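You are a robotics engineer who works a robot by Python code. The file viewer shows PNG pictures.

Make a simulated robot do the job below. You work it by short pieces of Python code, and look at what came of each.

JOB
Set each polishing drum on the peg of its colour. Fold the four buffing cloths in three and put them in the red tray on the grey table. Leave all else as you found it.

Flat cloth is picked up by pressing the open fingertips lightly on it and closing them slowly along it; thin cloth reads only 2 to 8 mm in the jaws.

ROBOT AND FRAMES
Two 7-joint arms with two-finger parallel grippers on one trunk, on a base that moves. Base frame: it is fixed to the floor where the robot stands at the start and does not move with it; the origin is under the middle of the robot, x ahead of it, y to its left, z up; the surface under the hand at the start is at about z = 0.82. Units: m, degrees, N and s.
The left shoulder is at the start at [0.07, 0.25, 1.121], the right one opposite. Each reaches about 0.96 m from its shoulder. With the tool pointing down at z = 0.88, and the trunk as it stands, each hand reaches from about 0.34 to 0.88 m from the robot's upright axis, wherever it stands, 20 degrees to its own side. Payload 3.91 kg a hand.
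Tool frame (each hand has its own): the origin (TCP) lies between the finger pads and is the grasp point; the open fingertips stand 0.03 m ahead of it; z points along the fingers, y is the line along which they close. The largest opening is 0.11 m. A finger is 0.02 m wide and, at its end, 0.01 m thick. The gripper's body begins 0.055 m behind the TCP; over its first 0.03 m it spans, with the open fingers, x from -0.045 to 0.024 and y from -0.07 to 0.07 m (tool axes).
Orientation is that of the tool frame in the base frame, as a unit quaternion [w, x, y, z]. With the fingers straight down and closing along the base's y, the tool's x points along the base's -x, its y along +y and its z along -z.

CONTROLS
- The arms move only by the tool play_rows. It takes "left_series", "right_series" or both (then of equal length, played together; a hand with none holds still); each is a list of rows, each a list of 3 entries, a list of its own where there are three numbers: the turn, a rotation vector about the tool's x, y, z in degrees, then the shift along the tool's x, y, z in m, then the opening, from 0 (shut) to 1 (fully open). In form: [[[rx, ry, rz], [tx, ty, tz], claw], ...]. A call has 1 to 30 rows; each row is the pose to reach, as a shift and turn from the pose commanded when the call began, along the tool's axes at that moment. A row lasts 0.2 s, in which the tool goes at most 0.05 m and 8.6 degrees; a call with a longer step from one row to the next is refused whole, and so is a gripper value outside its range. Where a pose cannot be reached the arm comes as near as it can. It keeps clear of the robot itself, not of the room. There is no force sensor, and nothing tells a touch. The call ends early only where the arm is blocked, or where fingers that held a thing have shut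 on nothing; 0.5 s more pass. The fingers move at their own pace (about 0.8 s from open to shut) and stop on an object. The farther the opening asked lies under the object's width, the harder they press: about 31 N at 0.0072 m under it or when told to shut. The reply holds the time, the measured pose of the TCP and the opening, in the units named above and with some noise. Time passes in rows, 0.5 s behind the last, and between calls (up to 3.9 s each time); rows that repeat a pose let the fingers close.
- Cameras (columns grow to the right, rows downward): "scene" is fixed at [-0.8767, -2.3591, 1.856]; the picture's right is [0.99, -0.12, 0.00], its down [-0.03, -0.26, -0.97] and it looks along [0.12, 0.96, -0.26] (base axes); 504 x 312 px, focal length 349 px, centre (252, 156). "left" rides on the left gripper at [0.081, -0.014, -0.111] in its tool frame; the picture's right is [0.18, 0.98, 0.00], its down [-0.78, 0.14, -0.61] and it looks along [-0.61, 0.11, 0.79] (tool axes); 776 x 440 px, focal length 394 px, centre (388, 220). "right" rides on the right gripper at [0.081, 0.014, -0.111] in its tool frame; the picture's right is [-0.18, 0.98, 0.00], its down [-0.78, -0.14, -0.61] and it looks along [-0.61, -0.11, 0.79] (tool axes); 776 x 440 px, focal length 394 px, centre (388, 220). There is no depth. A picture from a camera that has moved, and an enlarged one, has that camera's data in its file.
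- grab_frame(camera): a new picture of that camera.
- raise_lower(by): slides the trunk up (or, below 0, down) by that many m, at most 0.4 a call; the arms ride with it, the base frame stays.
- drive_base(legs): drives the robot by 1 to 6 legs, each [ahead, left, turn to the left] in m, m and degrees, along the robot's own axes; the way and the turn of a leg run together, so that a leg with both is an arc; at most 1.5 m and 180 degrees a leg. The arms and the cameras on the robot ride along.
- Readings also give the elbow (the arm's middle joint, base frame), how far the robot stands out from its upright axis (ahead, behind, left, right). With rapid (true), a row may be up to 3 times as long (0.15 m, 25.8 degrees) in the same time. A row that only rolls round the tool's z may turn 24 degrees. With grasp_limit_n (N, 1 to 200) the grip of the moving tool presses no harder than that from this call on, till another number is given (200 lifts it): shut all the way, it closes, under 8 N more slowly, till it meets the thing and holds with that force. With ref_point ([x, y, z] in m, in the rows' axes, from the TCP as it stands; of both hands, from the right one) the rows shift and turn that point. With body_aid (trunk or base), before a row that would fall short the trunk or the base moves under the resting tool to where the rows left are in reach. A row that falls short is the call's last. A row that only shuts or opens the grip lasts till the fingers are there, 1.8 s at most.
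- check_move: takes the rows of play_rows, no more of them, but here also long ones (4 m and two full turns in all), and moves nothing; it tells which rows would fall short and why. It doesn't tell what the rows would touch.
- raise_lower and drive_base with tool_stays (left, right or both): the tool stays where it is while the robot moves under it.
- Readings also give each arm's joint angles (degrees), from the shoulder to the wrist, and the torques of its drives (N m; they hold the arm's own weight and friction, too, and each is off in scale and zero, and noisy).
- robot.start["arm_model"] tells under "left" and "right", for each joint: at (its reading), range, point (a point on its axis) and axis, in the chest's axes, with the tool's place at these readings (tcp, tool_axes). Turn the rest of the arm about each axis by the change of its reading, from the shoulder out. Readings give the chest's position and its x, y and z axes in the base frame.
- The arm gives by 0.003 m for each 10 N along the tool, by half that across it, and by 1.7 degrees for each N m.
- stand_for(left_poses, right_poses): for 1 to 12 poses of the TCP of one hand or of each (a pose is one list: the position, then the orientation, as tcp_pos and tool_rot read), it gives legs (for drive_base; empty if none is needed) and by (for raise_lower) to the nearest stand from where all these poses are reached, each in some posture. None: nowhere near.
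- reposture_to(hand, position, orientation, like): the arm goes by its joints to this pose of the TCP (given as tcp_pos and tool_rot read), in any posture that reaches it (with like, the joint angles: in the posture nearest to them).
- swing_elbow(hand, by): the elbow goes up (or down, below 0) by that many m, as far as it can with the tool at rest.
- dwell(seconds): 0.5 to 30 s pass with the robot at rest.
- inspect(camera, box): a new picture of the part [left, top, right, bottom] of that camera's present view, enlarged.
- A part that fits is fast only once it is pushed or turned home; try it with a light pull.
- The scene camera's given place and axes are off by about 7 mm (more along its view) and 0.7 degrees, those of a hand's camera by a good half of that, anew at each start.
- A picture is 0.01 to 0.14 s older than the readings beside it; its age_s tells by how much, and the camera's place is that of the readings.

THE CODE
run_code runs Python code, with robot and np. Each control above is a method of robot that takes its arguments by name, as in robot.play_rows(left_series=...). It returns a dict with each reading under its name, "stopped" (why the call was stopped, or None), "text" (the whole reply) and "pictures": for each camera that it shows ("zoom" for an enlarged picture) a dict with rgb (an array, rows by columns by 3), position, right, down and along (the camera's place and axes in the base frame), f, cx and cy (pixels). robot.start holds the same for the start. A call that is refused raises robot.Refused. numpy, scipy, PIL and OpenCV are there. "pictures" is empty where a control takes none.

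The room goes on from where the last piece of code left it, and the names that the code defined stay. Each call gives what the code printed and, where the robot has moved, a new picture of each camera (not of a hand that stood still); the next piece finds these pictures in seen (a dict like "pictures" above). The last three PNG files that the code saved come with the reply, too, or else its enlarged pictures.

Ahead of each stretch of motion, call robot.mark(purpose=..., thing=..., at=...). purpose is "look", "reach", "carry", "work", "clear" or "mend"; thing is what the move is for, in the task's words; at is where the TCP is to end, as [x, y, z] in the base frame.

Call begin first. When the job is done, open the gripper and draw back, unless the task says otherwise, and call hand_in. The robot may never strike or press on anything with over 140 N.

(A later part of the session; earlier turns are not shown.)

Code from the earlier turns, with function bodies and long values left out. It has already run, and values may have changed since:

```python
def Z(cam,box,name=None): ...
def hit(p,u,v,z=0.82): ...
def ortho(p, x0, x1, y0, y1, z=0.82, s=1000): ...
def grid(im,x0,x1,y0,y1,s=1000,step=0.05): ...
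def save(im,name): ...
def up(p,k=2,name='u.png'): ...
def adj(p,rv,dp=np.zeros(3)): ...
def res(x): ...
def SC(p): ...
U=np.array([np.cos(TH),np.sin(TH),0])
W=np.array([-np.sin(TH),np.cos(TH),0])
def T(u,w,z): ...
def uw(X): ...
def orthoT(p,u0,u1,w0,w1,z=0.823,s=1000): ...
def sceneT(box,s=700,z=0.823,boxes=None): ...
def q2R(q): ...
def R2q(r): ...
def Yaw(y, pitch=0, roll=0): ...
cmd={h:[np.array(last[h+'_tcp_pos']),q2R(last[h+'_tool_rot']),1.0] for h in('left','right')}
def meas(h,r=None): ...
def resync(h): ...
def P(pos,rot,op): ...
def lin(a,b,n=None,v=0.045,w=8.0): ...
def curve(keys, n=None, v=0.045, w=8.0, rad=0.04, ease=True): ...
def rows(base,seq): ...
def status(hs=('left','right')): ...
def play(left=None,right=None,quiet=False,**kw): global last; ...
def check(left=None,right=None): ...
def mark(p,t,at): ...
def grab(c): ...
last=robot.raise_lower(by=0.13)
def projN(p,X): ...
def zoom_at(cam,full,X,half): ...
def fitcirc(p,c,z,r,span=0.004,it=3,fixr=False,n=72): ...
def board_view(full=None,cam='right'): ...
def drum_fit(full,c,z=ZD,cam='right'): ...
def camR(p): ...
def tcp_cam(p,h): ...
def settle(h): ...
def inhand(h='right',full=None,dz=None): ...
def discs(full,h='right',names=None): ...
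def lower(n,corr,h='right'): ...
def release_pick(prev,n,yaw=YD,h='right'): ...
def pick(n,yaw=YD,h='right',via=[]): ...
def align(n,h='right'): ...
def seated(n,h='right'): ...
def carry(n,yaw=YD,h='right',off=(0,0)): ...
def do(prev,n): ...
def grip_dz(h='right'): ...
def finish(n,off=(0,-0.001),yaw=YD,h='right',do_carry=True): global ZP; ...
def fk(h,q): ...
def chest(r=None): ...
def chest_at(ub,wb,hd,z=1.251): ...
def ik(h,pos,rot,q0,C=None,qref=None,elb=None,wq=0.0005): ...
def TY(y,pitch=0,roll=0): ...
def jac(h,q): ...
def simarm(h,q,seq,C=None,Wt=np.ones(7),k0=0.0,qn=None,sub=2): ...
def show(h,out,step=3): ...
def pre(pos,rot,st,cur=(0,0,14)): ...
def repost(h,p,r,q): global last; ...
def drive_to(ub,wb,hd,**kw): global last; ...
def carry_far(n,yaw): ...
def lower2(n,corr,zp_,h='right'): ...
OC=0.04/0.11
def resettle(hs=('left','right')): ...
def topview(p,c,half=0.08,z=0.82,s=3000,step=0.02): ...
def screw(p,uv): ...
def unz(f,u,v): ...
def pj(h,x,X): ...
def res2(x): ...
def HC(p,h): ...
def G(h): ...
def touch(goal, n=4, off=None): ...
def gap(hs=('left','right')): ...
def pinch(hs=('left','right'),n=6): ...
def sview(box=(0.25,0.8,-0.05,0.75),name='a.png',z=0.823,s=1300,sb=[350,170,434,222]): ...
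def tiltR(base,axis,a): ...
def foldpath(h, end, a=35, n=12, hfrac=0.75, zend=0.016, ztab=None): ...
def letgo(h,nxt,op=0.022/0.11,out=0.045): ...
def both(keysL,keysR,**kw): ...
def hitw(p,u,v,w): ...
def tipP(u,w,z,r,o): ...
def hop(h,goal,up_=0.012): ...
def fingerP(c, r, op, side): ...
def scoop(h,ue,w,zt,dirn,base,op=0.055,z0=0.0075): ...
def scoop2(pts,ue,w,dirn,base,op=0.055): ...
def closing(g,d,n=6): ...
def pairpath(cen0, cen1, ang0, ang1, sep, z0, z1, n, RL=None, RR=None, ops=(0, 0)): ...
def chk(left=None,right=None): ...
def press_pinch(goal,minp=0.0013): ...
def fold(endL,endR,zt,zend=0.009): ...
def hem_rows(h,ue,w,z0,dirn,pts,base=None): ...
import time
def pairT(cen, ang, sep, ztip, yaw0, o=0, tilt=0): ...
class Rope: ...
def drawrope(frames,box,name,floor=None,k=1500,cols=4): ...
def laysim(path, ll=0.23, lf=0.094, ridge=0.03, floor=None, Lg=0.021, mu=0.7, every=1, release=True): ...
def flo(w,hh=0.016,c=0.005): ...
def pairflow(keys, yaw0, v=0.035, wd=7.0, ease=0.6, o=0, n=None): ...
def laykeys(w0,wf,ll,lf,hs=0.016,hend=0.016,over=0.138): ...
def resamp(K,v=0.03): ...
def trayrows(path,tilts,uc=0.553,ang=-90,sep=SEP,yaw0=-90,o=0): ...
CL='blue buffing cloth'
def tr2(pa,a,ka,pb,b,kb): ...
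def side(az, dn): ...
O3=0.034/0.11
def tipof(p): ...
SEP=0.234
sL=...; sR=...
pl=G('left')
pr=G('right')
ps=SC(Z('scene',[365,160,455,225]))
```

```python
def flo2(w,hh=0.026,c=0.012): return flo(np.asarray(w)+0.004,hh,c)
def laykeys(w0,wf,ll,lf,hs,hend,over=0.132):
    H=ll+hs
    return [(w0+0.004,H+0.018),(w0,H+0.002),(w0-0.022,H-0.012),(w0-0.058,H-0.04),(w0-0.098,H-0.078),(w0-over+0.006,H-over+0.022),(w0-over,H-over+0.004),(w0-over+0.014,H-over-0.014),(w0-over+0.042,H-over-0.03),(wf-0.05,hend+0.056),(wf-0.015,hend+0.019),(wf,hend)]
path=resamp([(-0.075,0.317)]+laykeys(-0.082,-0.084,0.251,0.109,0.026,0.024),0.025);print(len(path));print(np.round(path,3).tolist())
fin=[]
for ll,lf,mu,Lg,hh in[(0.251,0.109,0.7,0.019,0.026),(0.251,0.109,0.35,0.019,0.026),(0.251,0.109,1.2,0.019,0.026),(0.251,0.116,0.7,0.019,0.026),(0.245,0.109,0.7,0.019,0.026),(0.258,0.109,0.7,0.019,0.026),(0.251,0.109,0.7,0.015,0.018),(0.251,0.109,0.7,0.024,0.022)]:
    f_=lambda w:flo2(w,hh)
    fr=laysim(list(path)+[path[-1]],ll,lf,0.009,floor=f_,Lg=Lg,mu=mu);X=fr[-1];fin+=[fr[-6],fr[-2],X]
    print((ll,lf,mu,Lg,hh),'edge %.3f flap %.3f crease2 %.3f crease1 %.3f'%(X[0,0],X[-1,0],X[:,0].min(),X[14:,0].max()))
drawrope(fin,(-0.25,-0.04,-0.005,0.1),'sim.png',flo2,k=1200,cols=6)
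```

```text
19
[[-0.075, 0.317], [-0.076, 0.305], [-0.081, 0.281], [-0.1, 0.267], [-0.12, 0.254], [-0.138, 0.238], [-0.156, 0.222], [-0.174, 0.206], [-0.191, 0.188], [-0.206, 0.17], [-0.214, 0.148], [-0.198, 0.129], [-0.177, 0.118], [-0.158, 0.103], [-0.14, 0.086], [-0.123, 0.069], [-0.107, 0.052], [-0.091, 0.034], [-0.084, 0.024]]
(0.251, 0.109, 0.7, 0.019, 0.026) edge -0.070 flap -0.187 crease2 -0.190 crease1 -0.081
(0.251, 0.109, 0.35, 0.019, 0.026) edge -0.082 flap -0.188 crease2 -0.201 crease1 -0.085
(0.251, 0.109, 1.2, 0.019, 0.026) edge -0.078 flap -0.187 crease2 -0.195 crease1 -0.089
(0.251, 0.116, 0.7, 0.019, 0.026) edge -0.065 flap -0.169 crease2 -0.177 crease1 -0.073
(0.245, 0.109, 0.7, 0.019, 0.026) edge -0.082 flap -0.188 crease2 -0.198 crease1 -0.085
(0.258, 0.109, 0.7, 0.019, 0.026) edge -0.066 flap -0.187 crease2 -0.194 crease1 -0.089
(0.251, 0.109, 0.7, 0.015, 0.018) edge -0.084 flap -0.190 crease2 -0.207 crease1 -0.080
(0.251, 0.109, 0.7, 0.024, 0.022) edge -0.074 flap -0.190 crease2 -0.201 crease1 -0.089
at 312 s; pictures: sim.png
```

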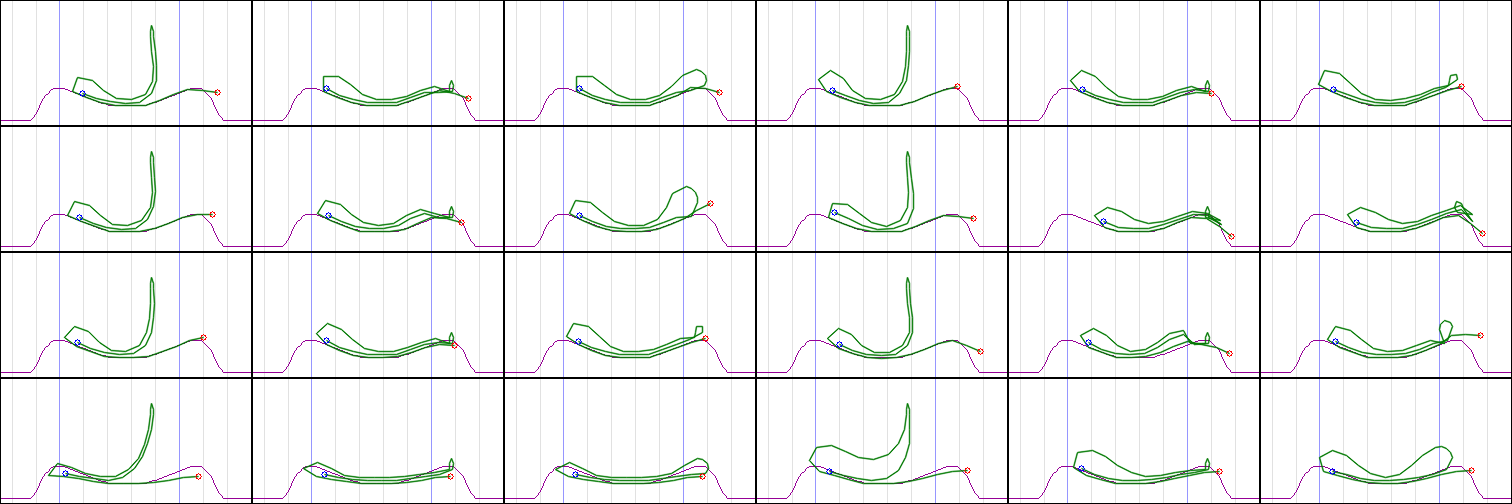

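```python
def mkpath(pv,start,ll,hs,hend):
    w0,wf,over,dh,k1,k2=pv;H=ll+hs
    return resamp([start,(w0+0.006,H+0.016),(w0,H+0.002),(w0-0.022,H-0.012),(w0-0.058,H-0.04),(w0-0.098,H-0.078),(w0-over+0.006,H-over+0.022+dh),(w0-over,H-over+0.004+dh),(w0-over+0.014,H-over-0.014+dh),(w0-over+0.042,H-over-0.03+dh+k1),(wf-0.04,hend+0.056+k2),(wf-0.010,hend+0.02+k2/2),(wf,hend)],0.025)
cases=[(0.251,0.109,0.7,0.019,0.026),(0.251,0.109,0.4,0.019,0.022),(0.251,0.115,0.8,0.019,0.026),(0.257,0.106,1.0,0.019,0.022)]
def ev(pv,start=(-0.075,0.317),ll0=0.251,hs=0.026,hend=0.026,fl=flo2,cs=None):
    path=mkpath(pv,start,ll0,hs,hend);out=[]
    for ll,lf,mu,Lg,hh in cs or cases:
        X=laysim(list(path)+[path[-1]],ll,lf,0.009,floor=lambda w:fl(w,hh),Lg=Lg,mu=mu,release=False)[-1]
        out.append((X[0,0]-pv[1],X[-1,0]-(pv[1]-lf),X[:,0].min()))
    return np.round(np.array(out)*1e3).astype(int).tolist()
t0=time.time()
for pv in[(-0.082,-0.084,0.132,0,0,0),(-0.088,-0.084,0.14,0,0,0),(-0.088,-0.084,0.14,0.01,0.005,0.005),(-0.088,-0.08,0.14,0,0,0.01),(-0.088,-0.084,0.14,-0.008,0,0),(-0.088,-0.084,0.14,0,-0.012,-0.008),(-0.088,-0.08,0.146,0.005,0.005,0.012)]:
    print(pv,ev(pv))
print(time.time()-t0)
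```

```text
(-0.082, -0.084, 0.132, 0, 0, 0) [[20, 26, -178], [-12, 4, -206], [20, 28, -179], [12, 4, -199]]
(-0.088, -0.084, 0.14, 0, 0, 0) [[9, 27, -184], [-18, 4, -211], [10, 27, -183], [15, 27, -186]]
(-0.088, -0.084, 0.14, 0.01, 0.005, 0.005) [[-6, 27, -188], [-17, 4, -211], [-2, 27, -189], [10, 26, -189]]
(-0.088, -0.08, 0.14, 0, 0, 0.01) [[0, 27, -184], [-18, 34, -196], [2, 28, -184], [5, 25, -187]]
(-0.088, -0.084, 0.14, -0.008, 0, 0) [[10, 26, -182], [-18, 4, -211], [10, 27, -182], [-2, 14, -196]]
(-0.088, -0.084, 0.14, 0, -0.012, -0.008) [[2, 5, -199], [-17, 4, -210], [1, 6, -200], [9, 4, -200]]
(-0.088, -0.08, 0.146, 0.005, 0.005, 0.012) [[-9, 38, -185], [-18, 34, -196], [-10, 28, -186], [4, 25, -187]]
23.833653926849365
at 312 s; pictures: none, as the robot has not moved
```

```python
for pv in[(-0.085,-0.084,0.138,0,-0.012,-0.016),(-0.085,-0.084,0.138,0,-0.018,-0.022),(-0.085,-0.084,0.138,-0.005,-0.012,-0.028),(-0.085,-0.081,0.138,0,-0.015,-0.02)]:
    print(pv,ev(pv))
pv=(-0.085,-0.083,0.138,0,-0.015,-0.02);path=mkpath(pv,(-0.075,0.317),0.251,0.026,0.026);print(np.round(path,3).tolist())
fr=laysim(list(path)+[path[-1]],0.251,0.109,0.009,floor=flo2,Lg=0.019,mu=0.7);drawrope(fr[-12:],(-0.25,-0.04,-0.005,0.17),'sim.png',flo2,k=1400,cols=4)
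```

```text
(-0.085, -0.084, 0.138, 0, -0.012, -0.016) [[8, 5, -196], [-6, 4, -204], [9, 6, -196], [16, 4, -197]]
(-0.085, -0.084, 0.138, 0, -0.018, -0.022) [[9, 5, -196], [-6, 4, -204], [10, 8, -195], [16, 4, -197]]
(-0.085, -0.084, 0.138, -0.005, -0.012, -0.028) [[11, 5, -194], [-5, 4, -204], [11, 9, -194], [16, 4, -197]]
(-0.085, -0.081, 0.138, 0, -0.015, -0.02) [[6, 5, -195], [-8, 4, -202], [7, 6, -195], [13, 3, -196]]
[[-0.075, 0.317], [-0.076, 0.305], [-0.084, 0.281], [-0.104, 0.267], [-0.124, 0.253], [-0.143, 0.237], [-0.162, 0.22], [-0.179, 0.203], [-0.197, 0.185], [-0.214, 0.167], [-0.223, 0.144], [-0.208, 0.124], [-0.192, 0.105], [-0.174, 0.089], [-0.152, 0.078], [-0.13, 0.066], [-0.11, 0.052], [-0.092, 0.035], [-0.083, 0.026]]
at 312 s; pictures: sim.png
```

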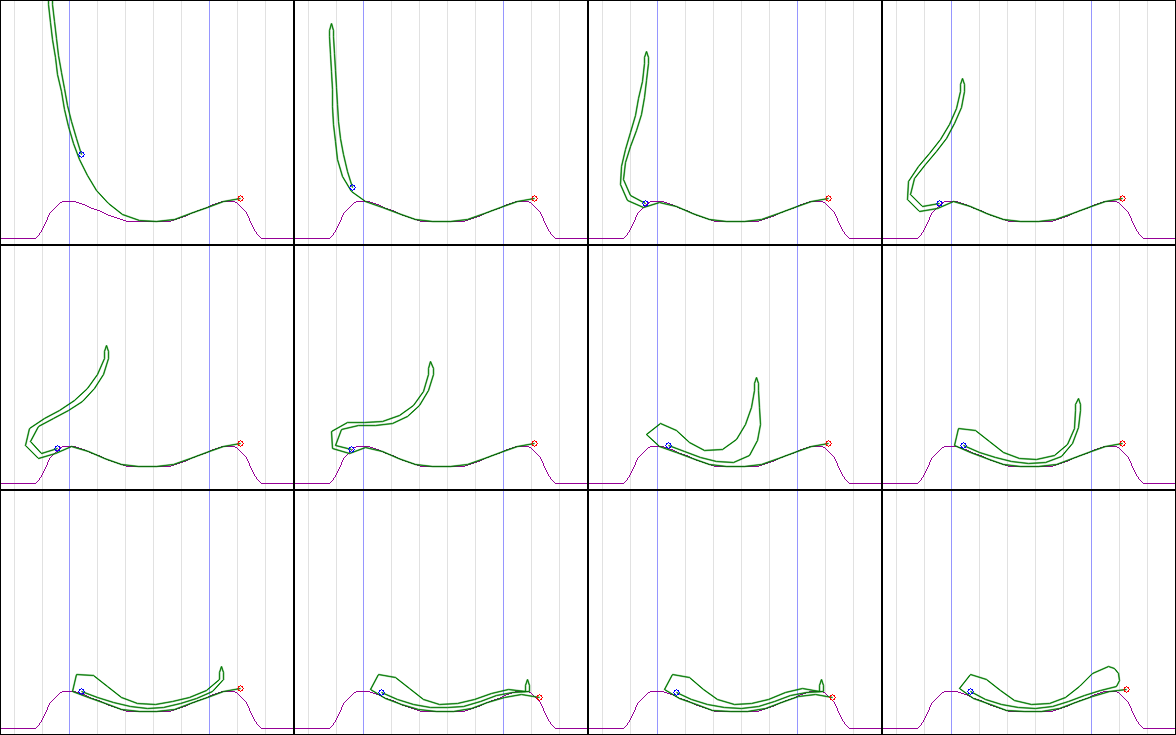

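```python
tl=np.interp(np.arange(len(path)-1),[0,3,9,17],[0,0,-12,-12])
sL,sR=trayrows(path[1:],tl,sep=SEP);assert chk(sL,sR)
mark('work',CL,sL[-1][0]);assert play(left=sL[:9],right=sR[:9],quiet=True);gap()
pl=G('left');pr=G('right');up(pl,1.5,'l.png');up(pr,1.5,'r.png');ps=SC(Z('scene',[375,175,450,225]));up(ps,2,'s.png')
```

```text
left at [ 0.6692 -0.2094  1.017 ] err mm [-0.8 -0.8 -0.2] open 0.0023 tq [28.3, -1.15, 6.99, 2.2] elb [0.44 0.12 1.21]
right at [ 0.4354 -0.2099  1.0162] err mm [-0.6 -1.4 -1. ] open 0.0022 tq [27.66, -1.03, 6.71, 0.12] elb [ 0.36 -0.53  1.29]
at 317 s; pictures: scene, right, left, l.png, r.png, s.png
```

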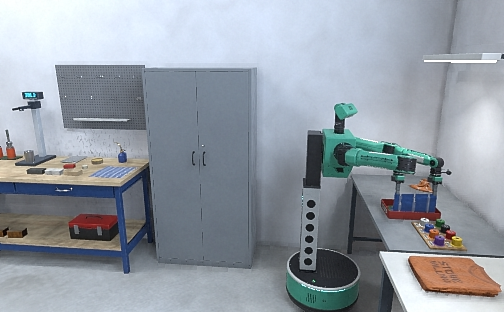

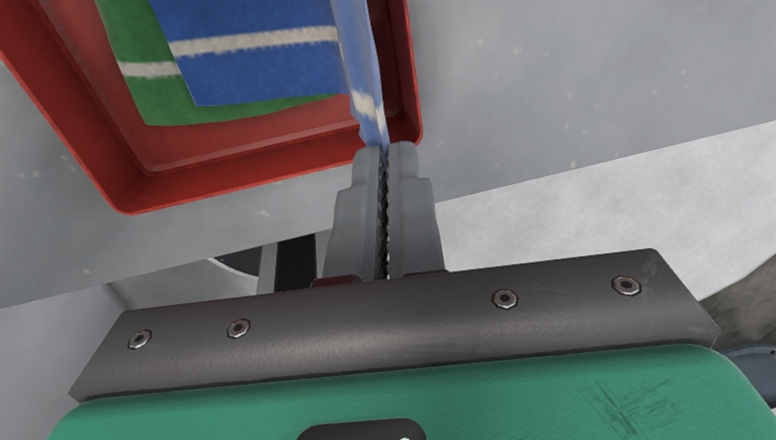

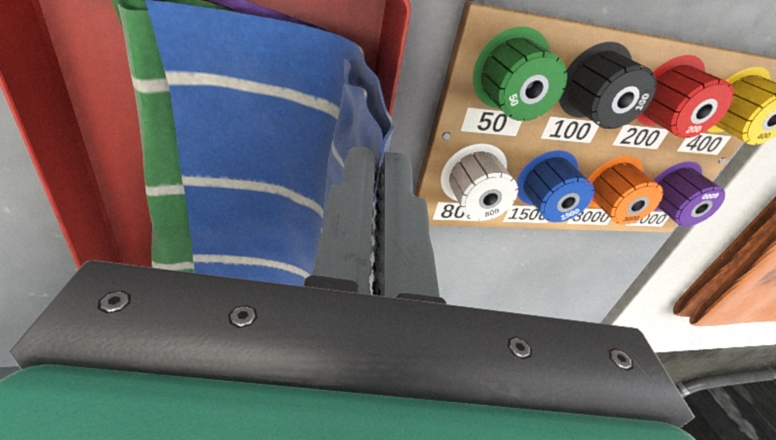

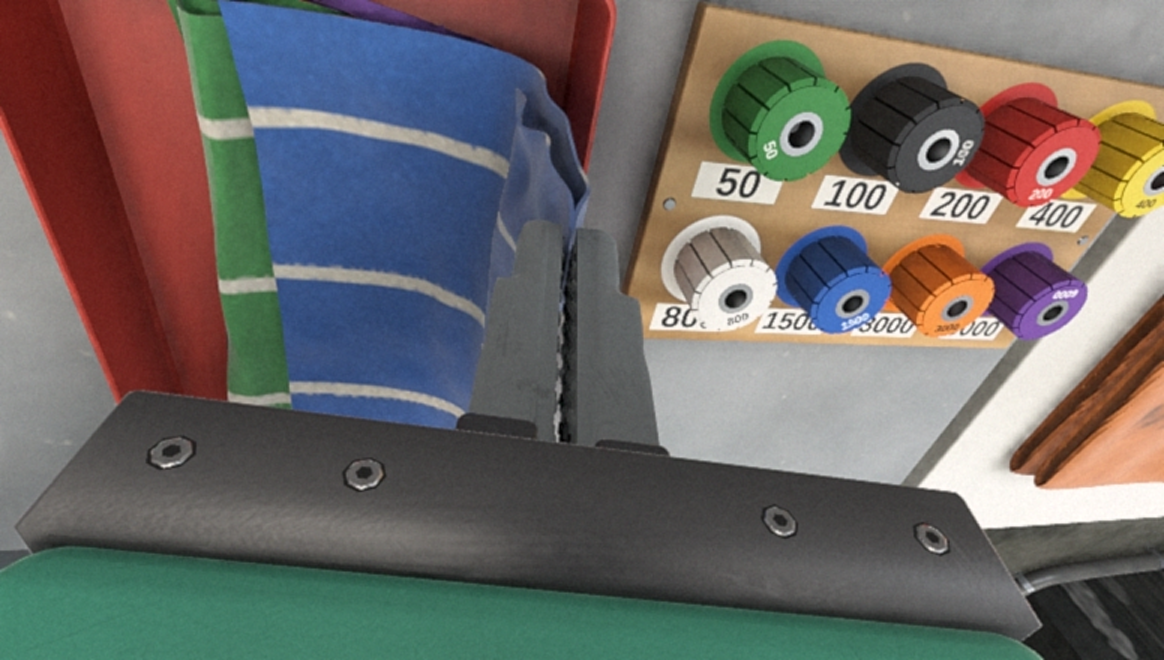

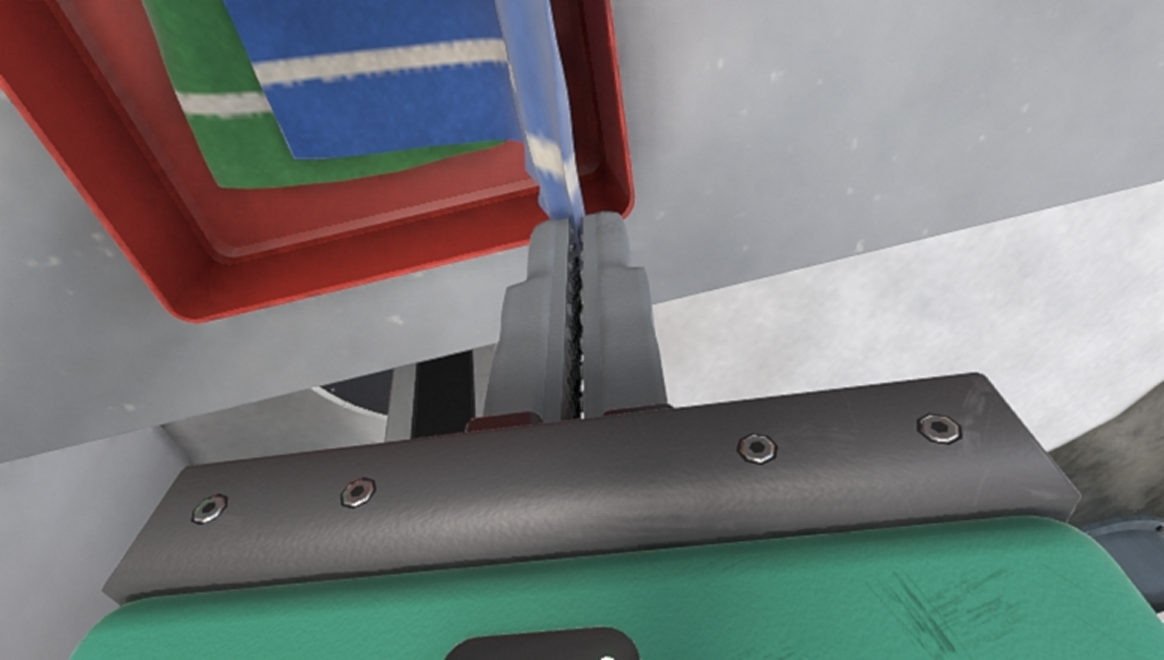

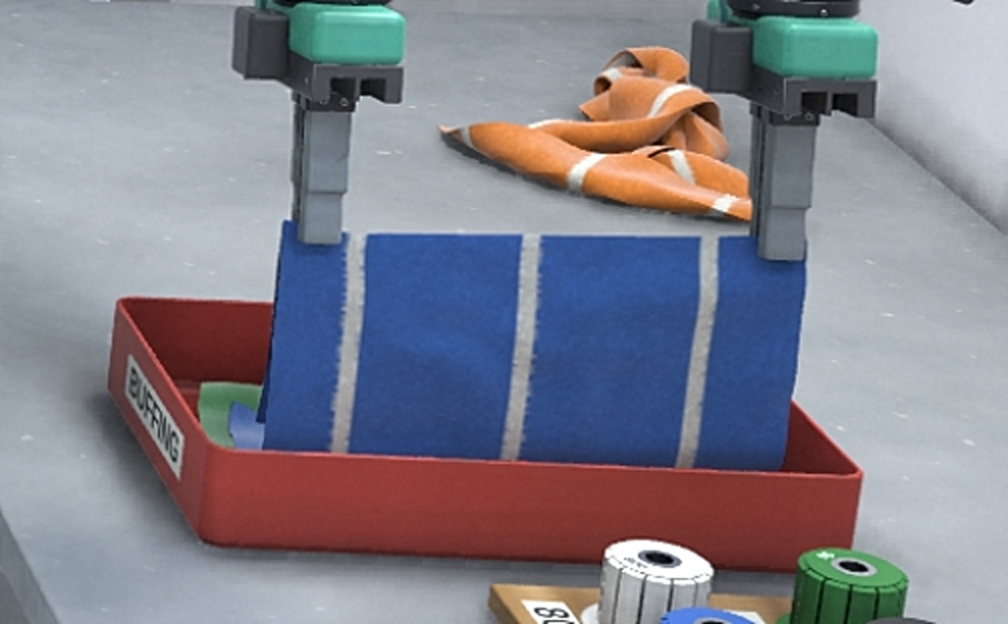

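```python
for p_,pts in((pl,[(220,3),(250,117),(276,272),(290,390)]),(pr,[(295,158),(257,73),(223,0)])):
    for a,b in pts: print([np.round(uw(hit(p_,a/1.5,b/1.5,z)),3).tolist() for z in(0.838,0.846)])
print('green',np.round(uw(hit(pl,200/1.5,128/1.5,0.84)),3),np.round(uw(hit(pr,178/1.5,102/1.5,0.84)),3))
print(tr2(pr,(295,158),1.5,ps,(232,403),2))
```

```text
[[0.686, -0.095, 0.838], [0.688, -0.098, 0.846]]
[[0.641, -0.1, 0.838], [0.644, -0.102, 0.846]]
[[0.559, -0.101, 0.838], [0.565, -0.103, 0.846]]
[[0.473, -0.099, 0.838], [0.481, -0.101, 0.846]]
[[0.434, -0.101, 0.838], [0.436, -0.104, 0.846]]
[[0.472, -0.102, 0.838], [0.473, -0.105, 0.846]]
[[0.5, -0.103, 0.838], [0.5, -0.105, 0.846]]
green [ 0.634 -0.08   0.84 ] [ 0.468 -0.066  0.84 ]
(array([ 0.437, -0.104,  0.848]), [array([0. , 0.1]), array([0.1, 0.1])])
at 317 s; pictures: none, as the robot has not moved
```

```python
pre_=[(-0.098,0.317),(-0.099,0.30),(-0.106,0.278),(-0.125,0.263),(-0.145,0.246),(-0.165,0.226),(-0.183,0.207),(-0.2,0.187),(-0.214,0.167)]
for wf in(-0.098,-0.102):
    p2=resamp([(-0.214,0.167),(-0.226,0.148),(-0.222,0.128),(-0.206,0.108),(-0.188,0.09),(wf-0.045,0.066),(wf-0.012,0.037),(wf,0.026)],0.022)[1:]
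    fin=[]
    for ll,lf,mu,Lg,hh in cases+[(0.251,0.109,0.7,0.019,0.018)]:
        fl=lambda w:flo2(w,hh)
        fr=laysim(pre_+list(p2)+[p2[-1]],ll,lf,0.009,floor=fl,Lg=Lg,mu=mu);X=fr[-1];fin+=[fr[-7],fr[-2],X]
        print(wf,'edge %.3f flap %.3f (%.3f) crease2 %.3f crease1 %.3f'%(X[0,0],X[-1,0],wf-lf,X[:,0].min(),X[14:,0].max()))
drawrope(fin,(-0.26,-0.04,-0.005,0.12),'sim.png',flo2,k=1200,cols=6)
```

```text
-0.098 edge -0.113 flap -0.201 (-0.207) crease2 -0.222 crease1 -0.095
-0.098 edge -0.145 flap -0.201 (-0.207) crease2 -0.216 crease1 -0.093
-0.098 edge -0.113 flap -0.207 (-0.213) crease2 -0.223 crease1 -0.095
-0.098 edge -0.106 flap -0.199 (-0.204) crease2 -0.225 crease1 -0.094
-0.098 edge -0.109 flap -0.202 (-0.207) crease2 -0.221 crease1 -0.093
-0.102 edge -0.113 flap -0.205 (-0.211) crease2 -0.225 crease1 -0.099
-0.102 edge -0.146 flap -0.204 (-0.211) crease2 -0.218 crease1 -0.096
-0.102 edge -0.113 flap -0.211 (-0.217) crease2 -0.225 crease1 -0.098
-0.102 edge -0.106 flap -0.203 (-0.208) crease2 -0.226 crease1 -0.098
-0.102 edge -0.109 flap -0.206 (-0.211) crease2 -0.226 crease1 -0.097
at 317 s; pictures: sim.png
```

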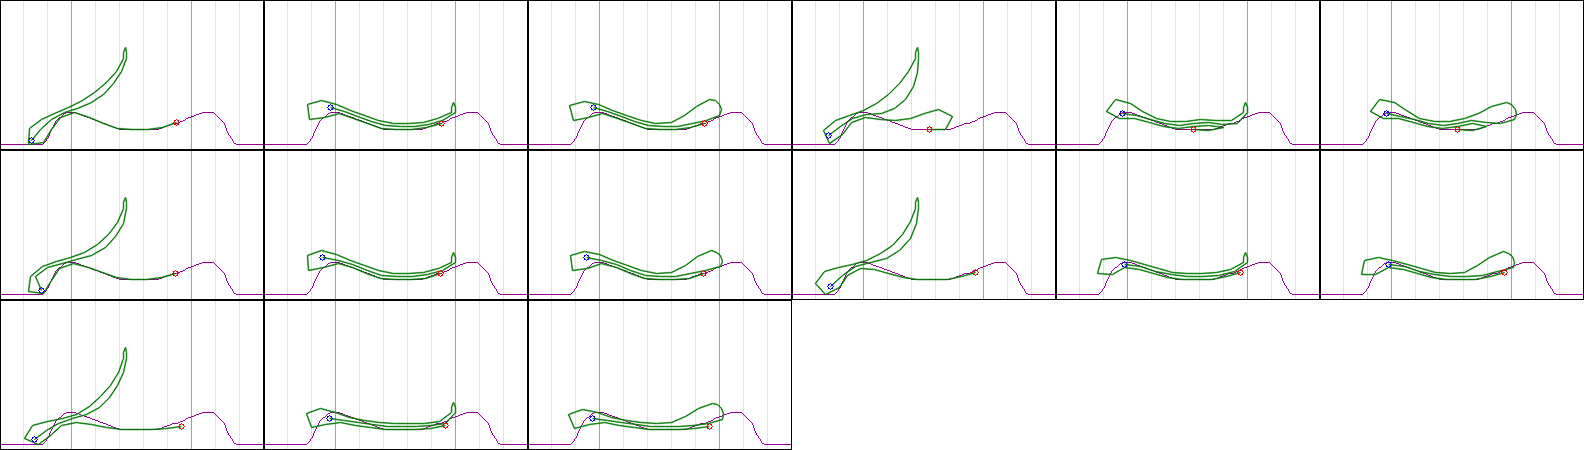

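```python
print(tipof(cmd['left']),tipof(cmd['right']))
assert abs(tipof(cmd['left'])[1]+0.214)<0.004 and abs(tipof(cmd['left'])[2]-0.988)<0.004
wf=-0.101
p2=resamp([(-0.214,0.167),(-0.222,0.146),(-0.217,0.126),(-0.203,0.107),(-0.186,0.09),(wf-0.045,0.066),(wf-0.012,0.037),(wf,0.026)],0.022)[1:]
sL,sR=trayrows(p2,[-12]*len(p2),sep=SEP);assert chk(sL,sR)
mark('work',CL,sL[-1][0]);assert play(left=sL,right=sR,quiet=True);gap()
pl=G('left');pr=G('right');up(pl,1.5,'l.png');up(pr,1.5,'r.png');ps=SC(Z('scene',[375,175,450,225]));up(ps,2,'s.png')
```

```text
[ 0.67       -0.21376866  0.9876979 ] [ 0.436      -0.21376866  0.9876979 ]
left at [ 0.6693 -0.0943  0.8762] err mm [-0.7  0.5 -0.2] open 0.0023 tq [28.36, -1.71, 7.88, 3.15] elb [0.44 0.23 1.13]
right at [ 0.4357 -0.0952  0.8761] err mm [-0.3 -0.4 -0.2] open 0.0022 tq [29.8, -0.85, 6.84, 2.18] elb [ 0.43 -0.4   1.2 ]
at 319 s; pictures: scene, right, left, l.png, r.png, s.png
```

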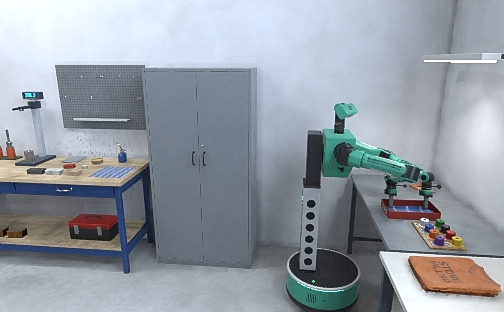

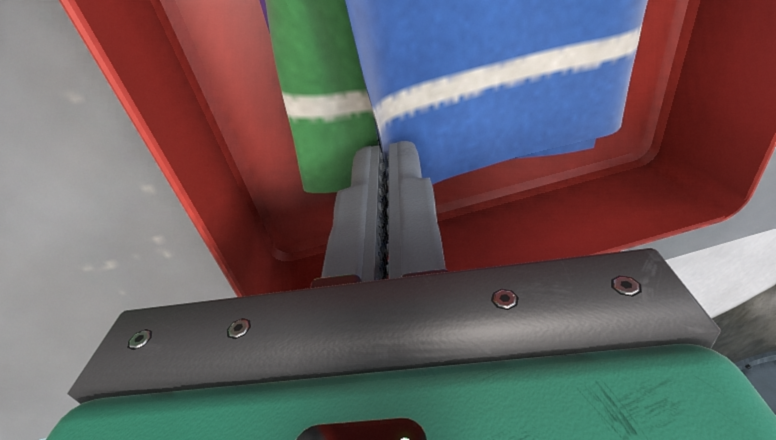

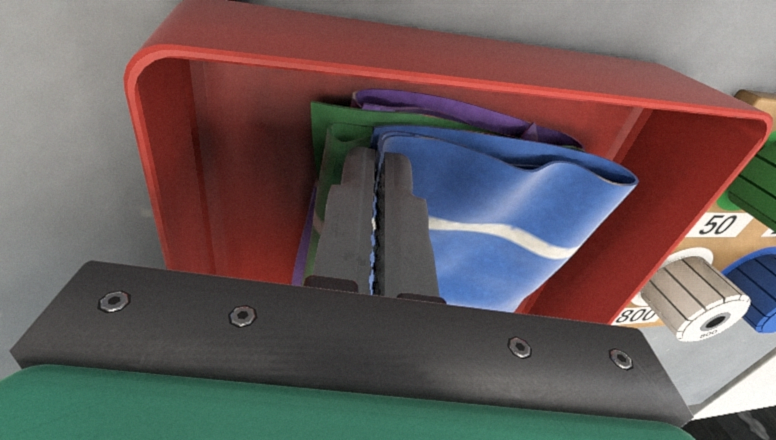

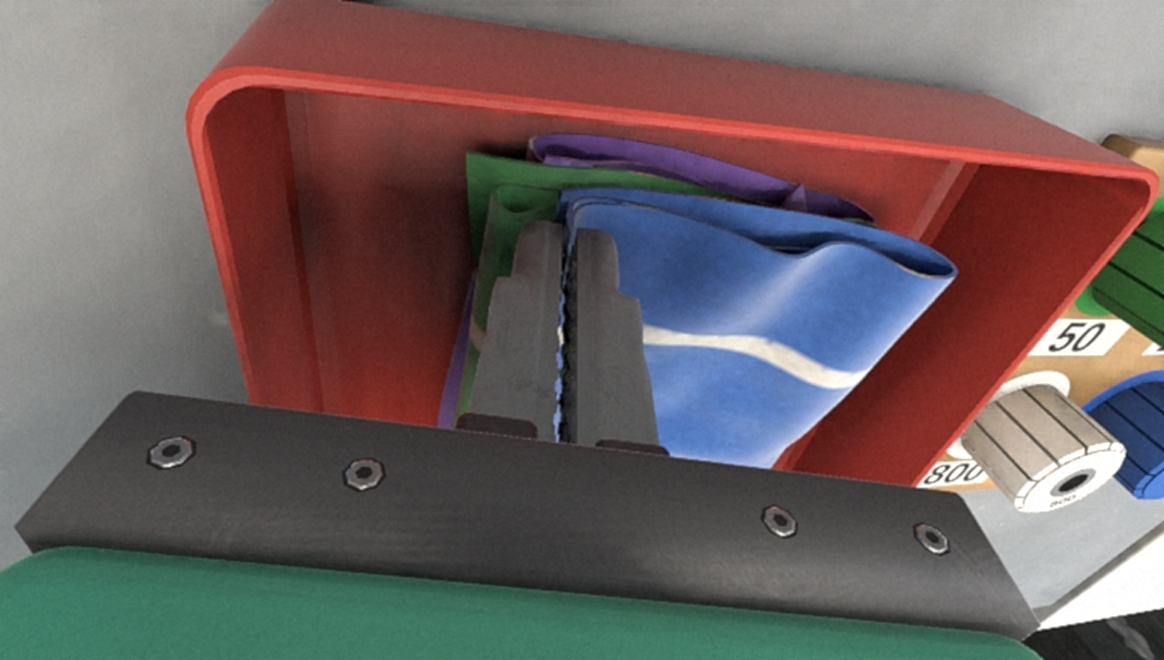

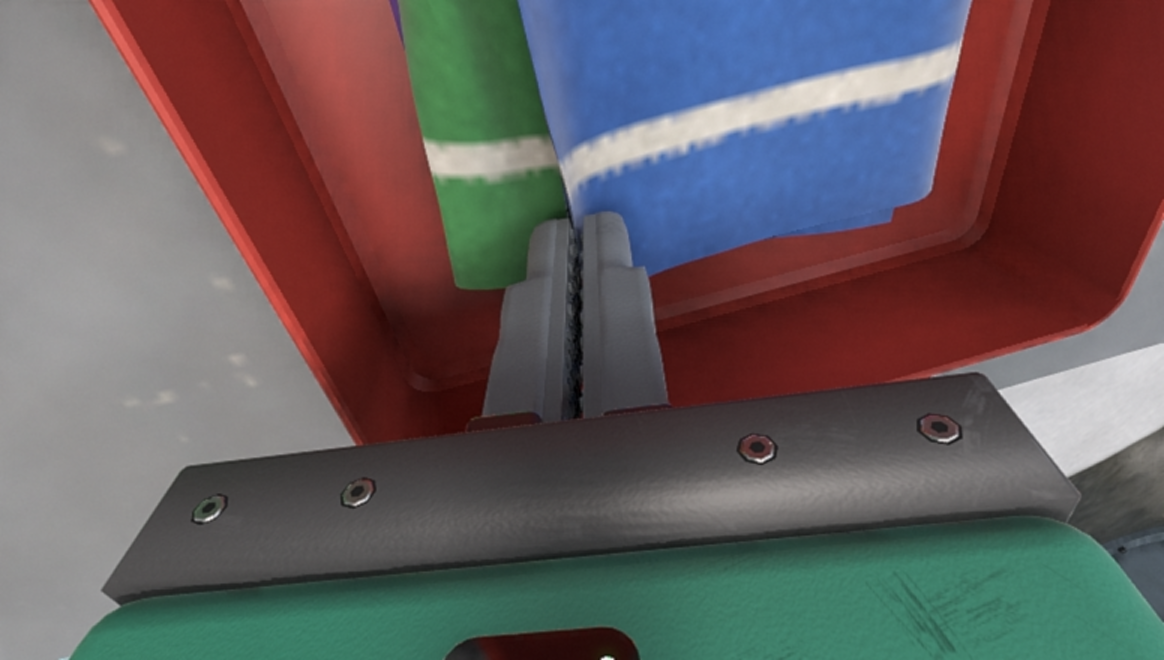

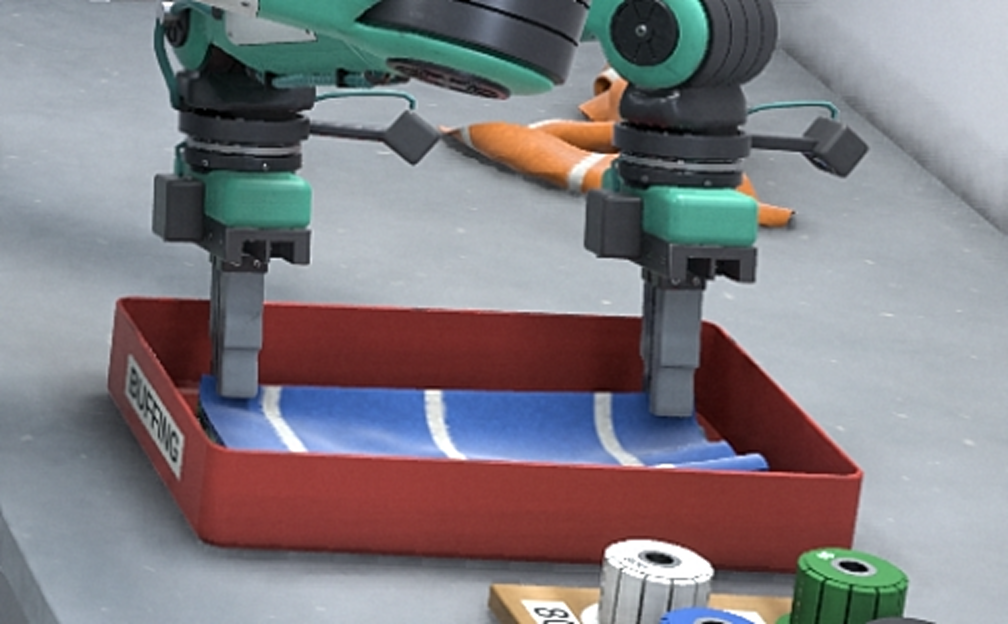

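```python
rel={};o=0.034/0.11
for h in('left','right'):
    a=cmd[h]
    s=[P(a[0]+0.015*W*t,a[1],o*t) for t in(0.35,0.7,1)]
    up1=P(s[-1][0]+a[1].apply([0,0,-0.05]),a[1],o)
    rel[h]=(s,[s[-1],up1,P(up1[0]+[0,0,0.05],TY(-176),o)])
a,b=both(rel['left'][1],rel['right'][1],v=0.035);sL=rel['left'][0]+a;sR=rel['right'][0]+b
kL=[sL[-1],P(T(0.68,0.12,1.02),TY(-140),OC),P(T(0.715,0.38,0.98),TY(-95),OC),P(T(0.72,0.43,0.935),TY(-90),OC)]
kR=[sR[-1],P(T(0.45,-0.1,1.03),side(150,80),O3),P(T(0.47,-0.08,1.03),side(110,62),O3)]
a2,b2=both(kL,kR,v=0.048,w=8.3)
o_=simarm('left',last['left_joint angles'],sL+a2);show('left',o_,5)
assert chk(sL+a2,sR+b2)
mark('clear',CL,sL[-1][0]);assert play(left=sL,right=sR,quiet=True)
pl0=G('left');pr0=G('right')
CL='orange buffing cloth';mark('reach',CL,a2[-1][0]);assert play(left=a2,right=b2,quiet=True);gap()
pp=resettle();pl=HC(pp['left'],'left');pr=HC(pp['right'],'right')
up(pl,2,'l.png');save(topview(pl,(0.80,0.41),half=0.15,z=0.823,s=3000),'a.png');ps=SC(Z('scene',[375,172,455,225]));up(ps,2.5,'s.png')
```

```text
l 0 [  70    2  -86   55   79  -72 -128] elb [0.44 0.23 1.12] err 0.0
  l 5 [  78    3  -87   61   80  -84 -120] elb [0.46 0.24 1.18] err 0.0
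  l 10 [  81   14  -86   70   81  -89 -103] elb [0.45 0.31 1.2 ] err 0.0
  l 15 [ 81  28 -84  77  82 -90 -88] elb [0.42 0.41 1.21] err 0.0
  l 20 [ 79  38 -82  73  81 -88 -78] elb [0.39 0.47 1.2 ] err 0.0
  l 25 [ 76  43 -82  62  82 -84 -74] elb [0.36 0.5  1.19] err 0.0
  l 27 [ 74  43 -82  57  82 -82 -76] elb [0.36 0.5  1.18] err 0.0
left at [0.7202 0.4291 0.9354] err mm [ 0.2 -0.9  0.4] open 0.0383 tq [26.16, 4.07, 8.26, 2.14] elb [0.36 0.5  1.18]
right at [ 0.4704 -0.0795  1.029 ] err mm [ 0.4  0.5 -1. ] open 0.0344 tq [30.08, 0.52, 7.51, 0.71] elb [ 0.37 -0.51  1.24]
left settled err mm [-0.  -0.9  0.4] rot [ 0.07  0.1  -0.2 ]
right settled err mm [ 0.5  0.4 -1. ] rot [-0.02  0.08 -0.07]
at 326 s; pictures: scene, right, left, l.png, a.png, s.png
```

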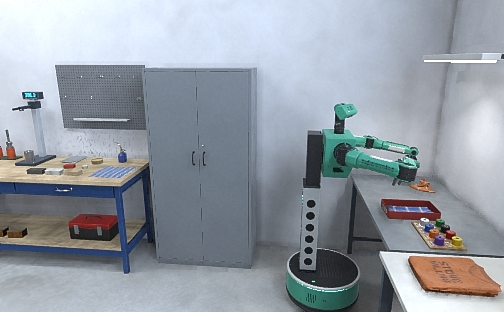

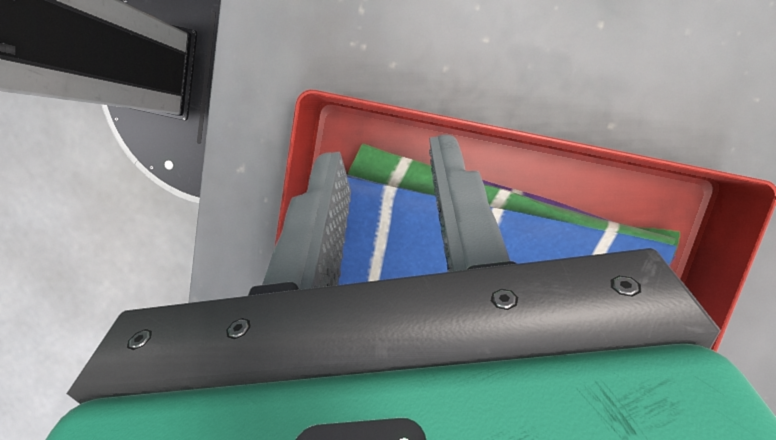

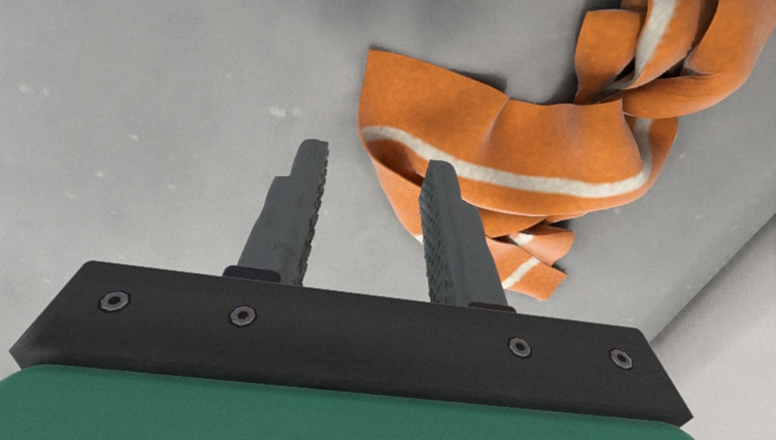

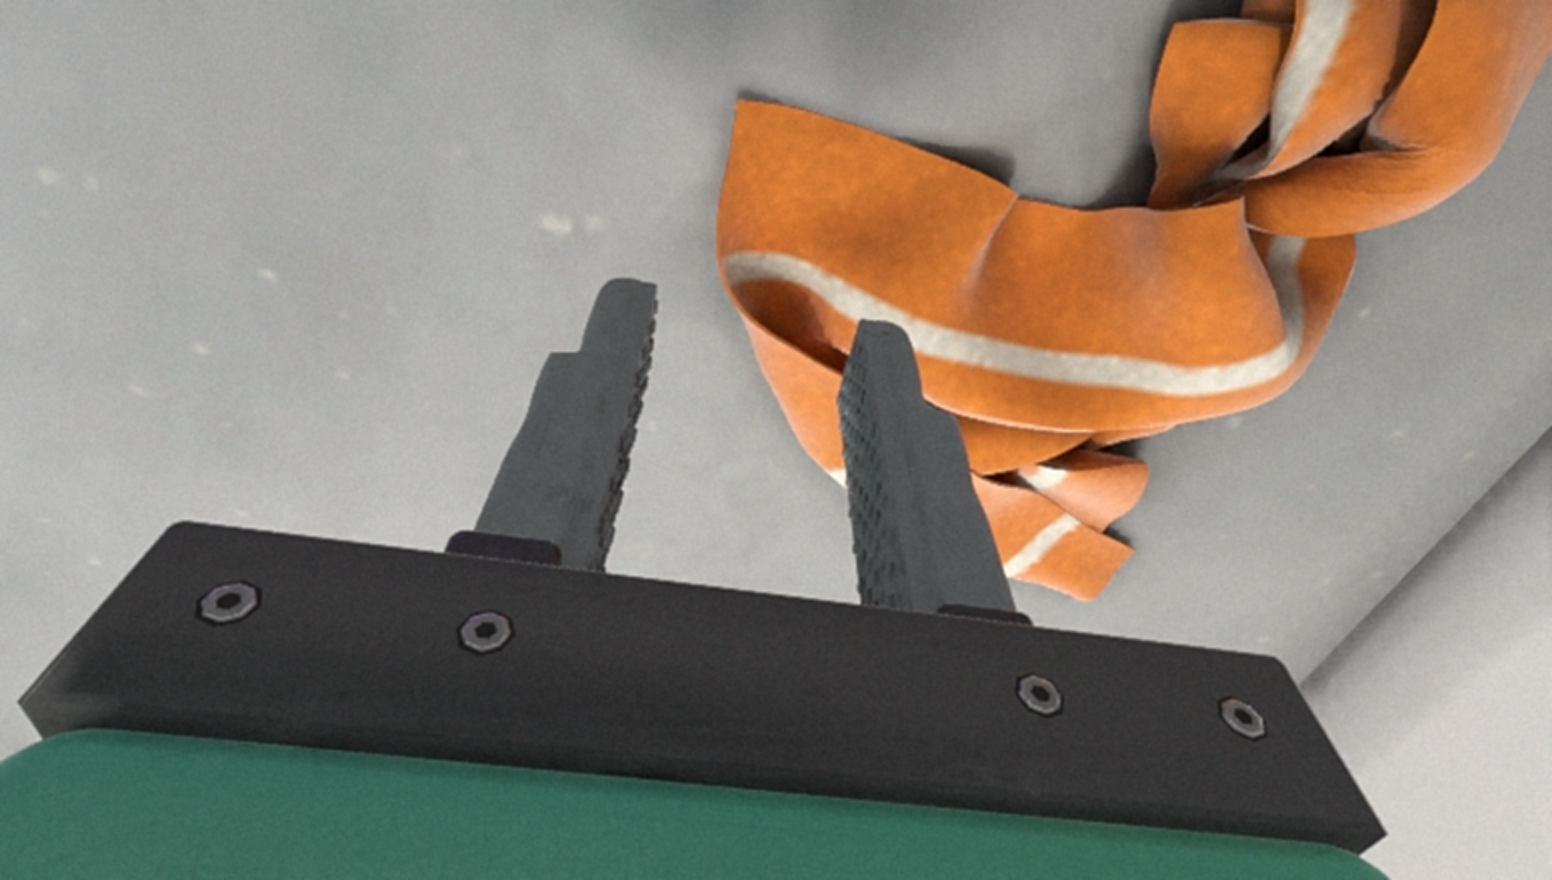

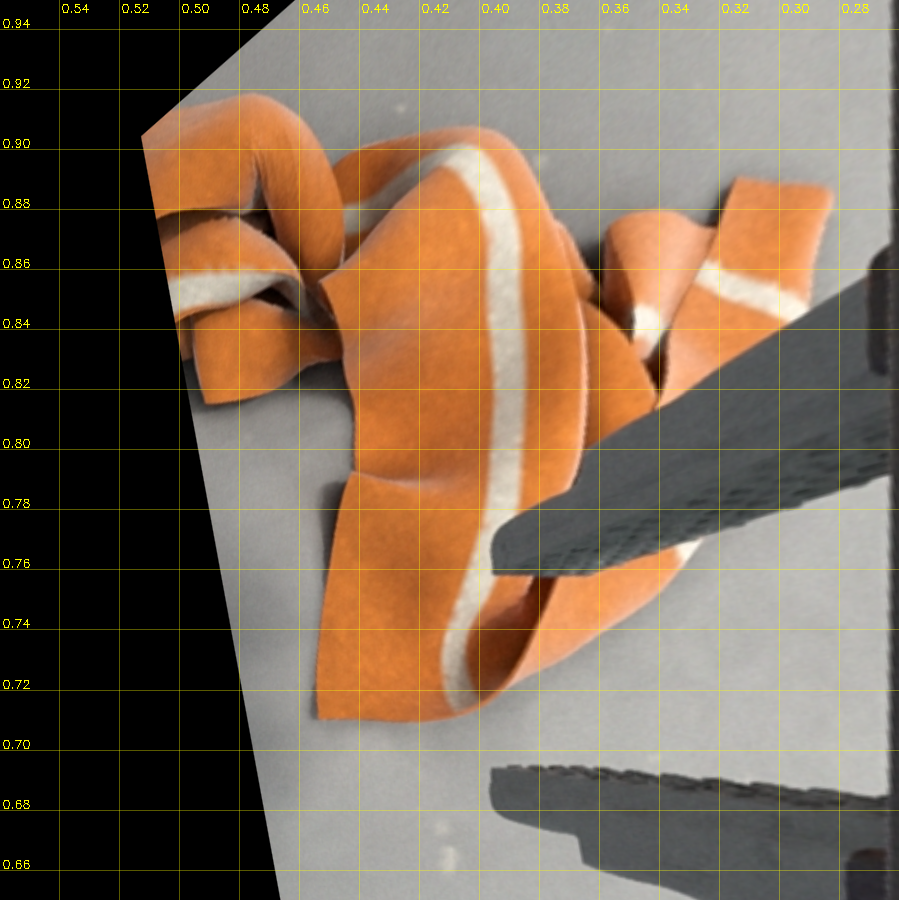

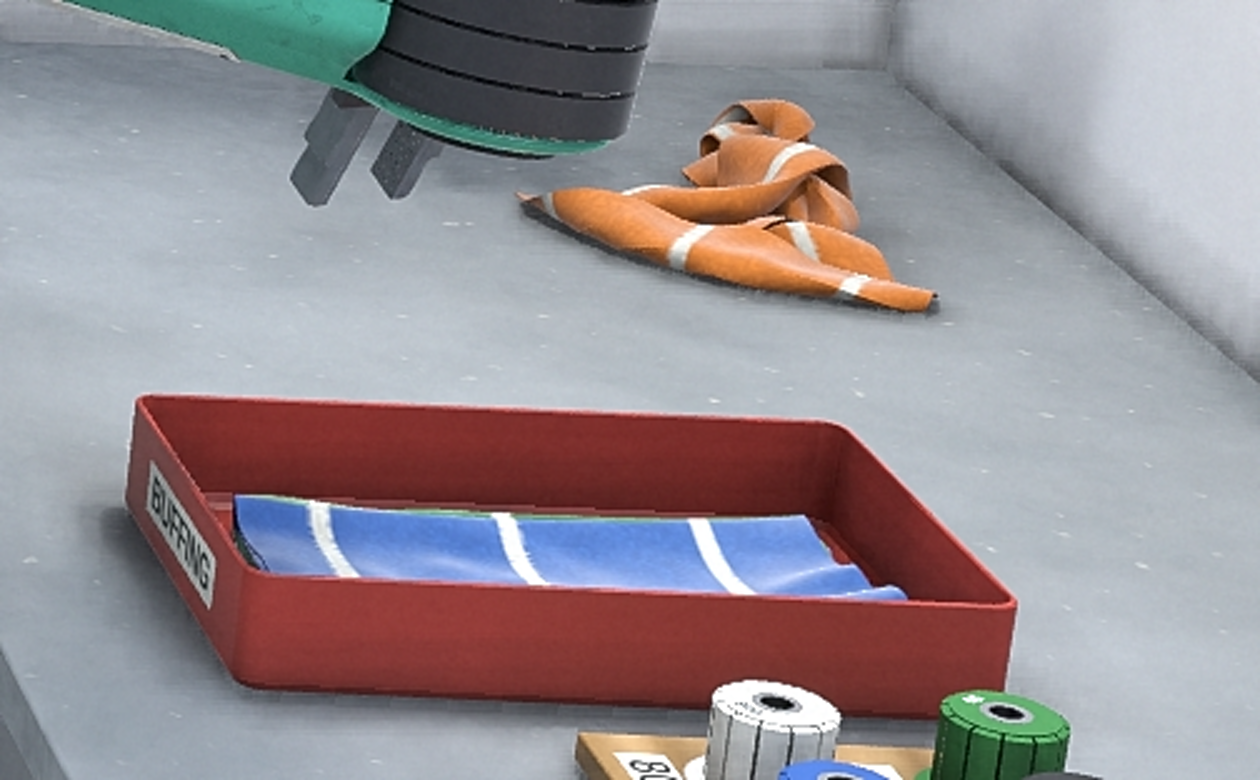

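```python
g=P(T(0.7345,0.4385,0.8455),TY(-92),OC)
mark('reach',CL,g[0])
s=curve([cmd['left'],P(g[0]+[0,0,0.035],g[1],OC),P(g[0]+[0,0,0.012],g[1],OC)],v=0.035)+[P(g[0]+[0,0,0.004],g[1],OC),g]
assert chk(s);play(left=s,quiet=True);g_=gap(['left']);up(G('left'),1.2,'a.png')
assert g_['left']>0.0012
pinch(['left']);up(G('left'),1.2,'l.png');up(Z('left',[280,70,520,210]),1.2,'z.png')
```

```text
left at [0.7343 0.4387 0.848 ] err mm [-0.2  0.2  2.5] open 0.0383 tq [22.75, 4.08, 5.09, 1.97] elb [0.38 0.46 1.14]
left at [0.735  0.4388 0.8478] err mm [0.5 0.3 2.3] open 0.0056 tq [21.46, 4.92, 4.69, 1.28] elb [0.38 0.46 1.14]
at 334 s; pictures: scene, left, a.png, l.png, z.png
```

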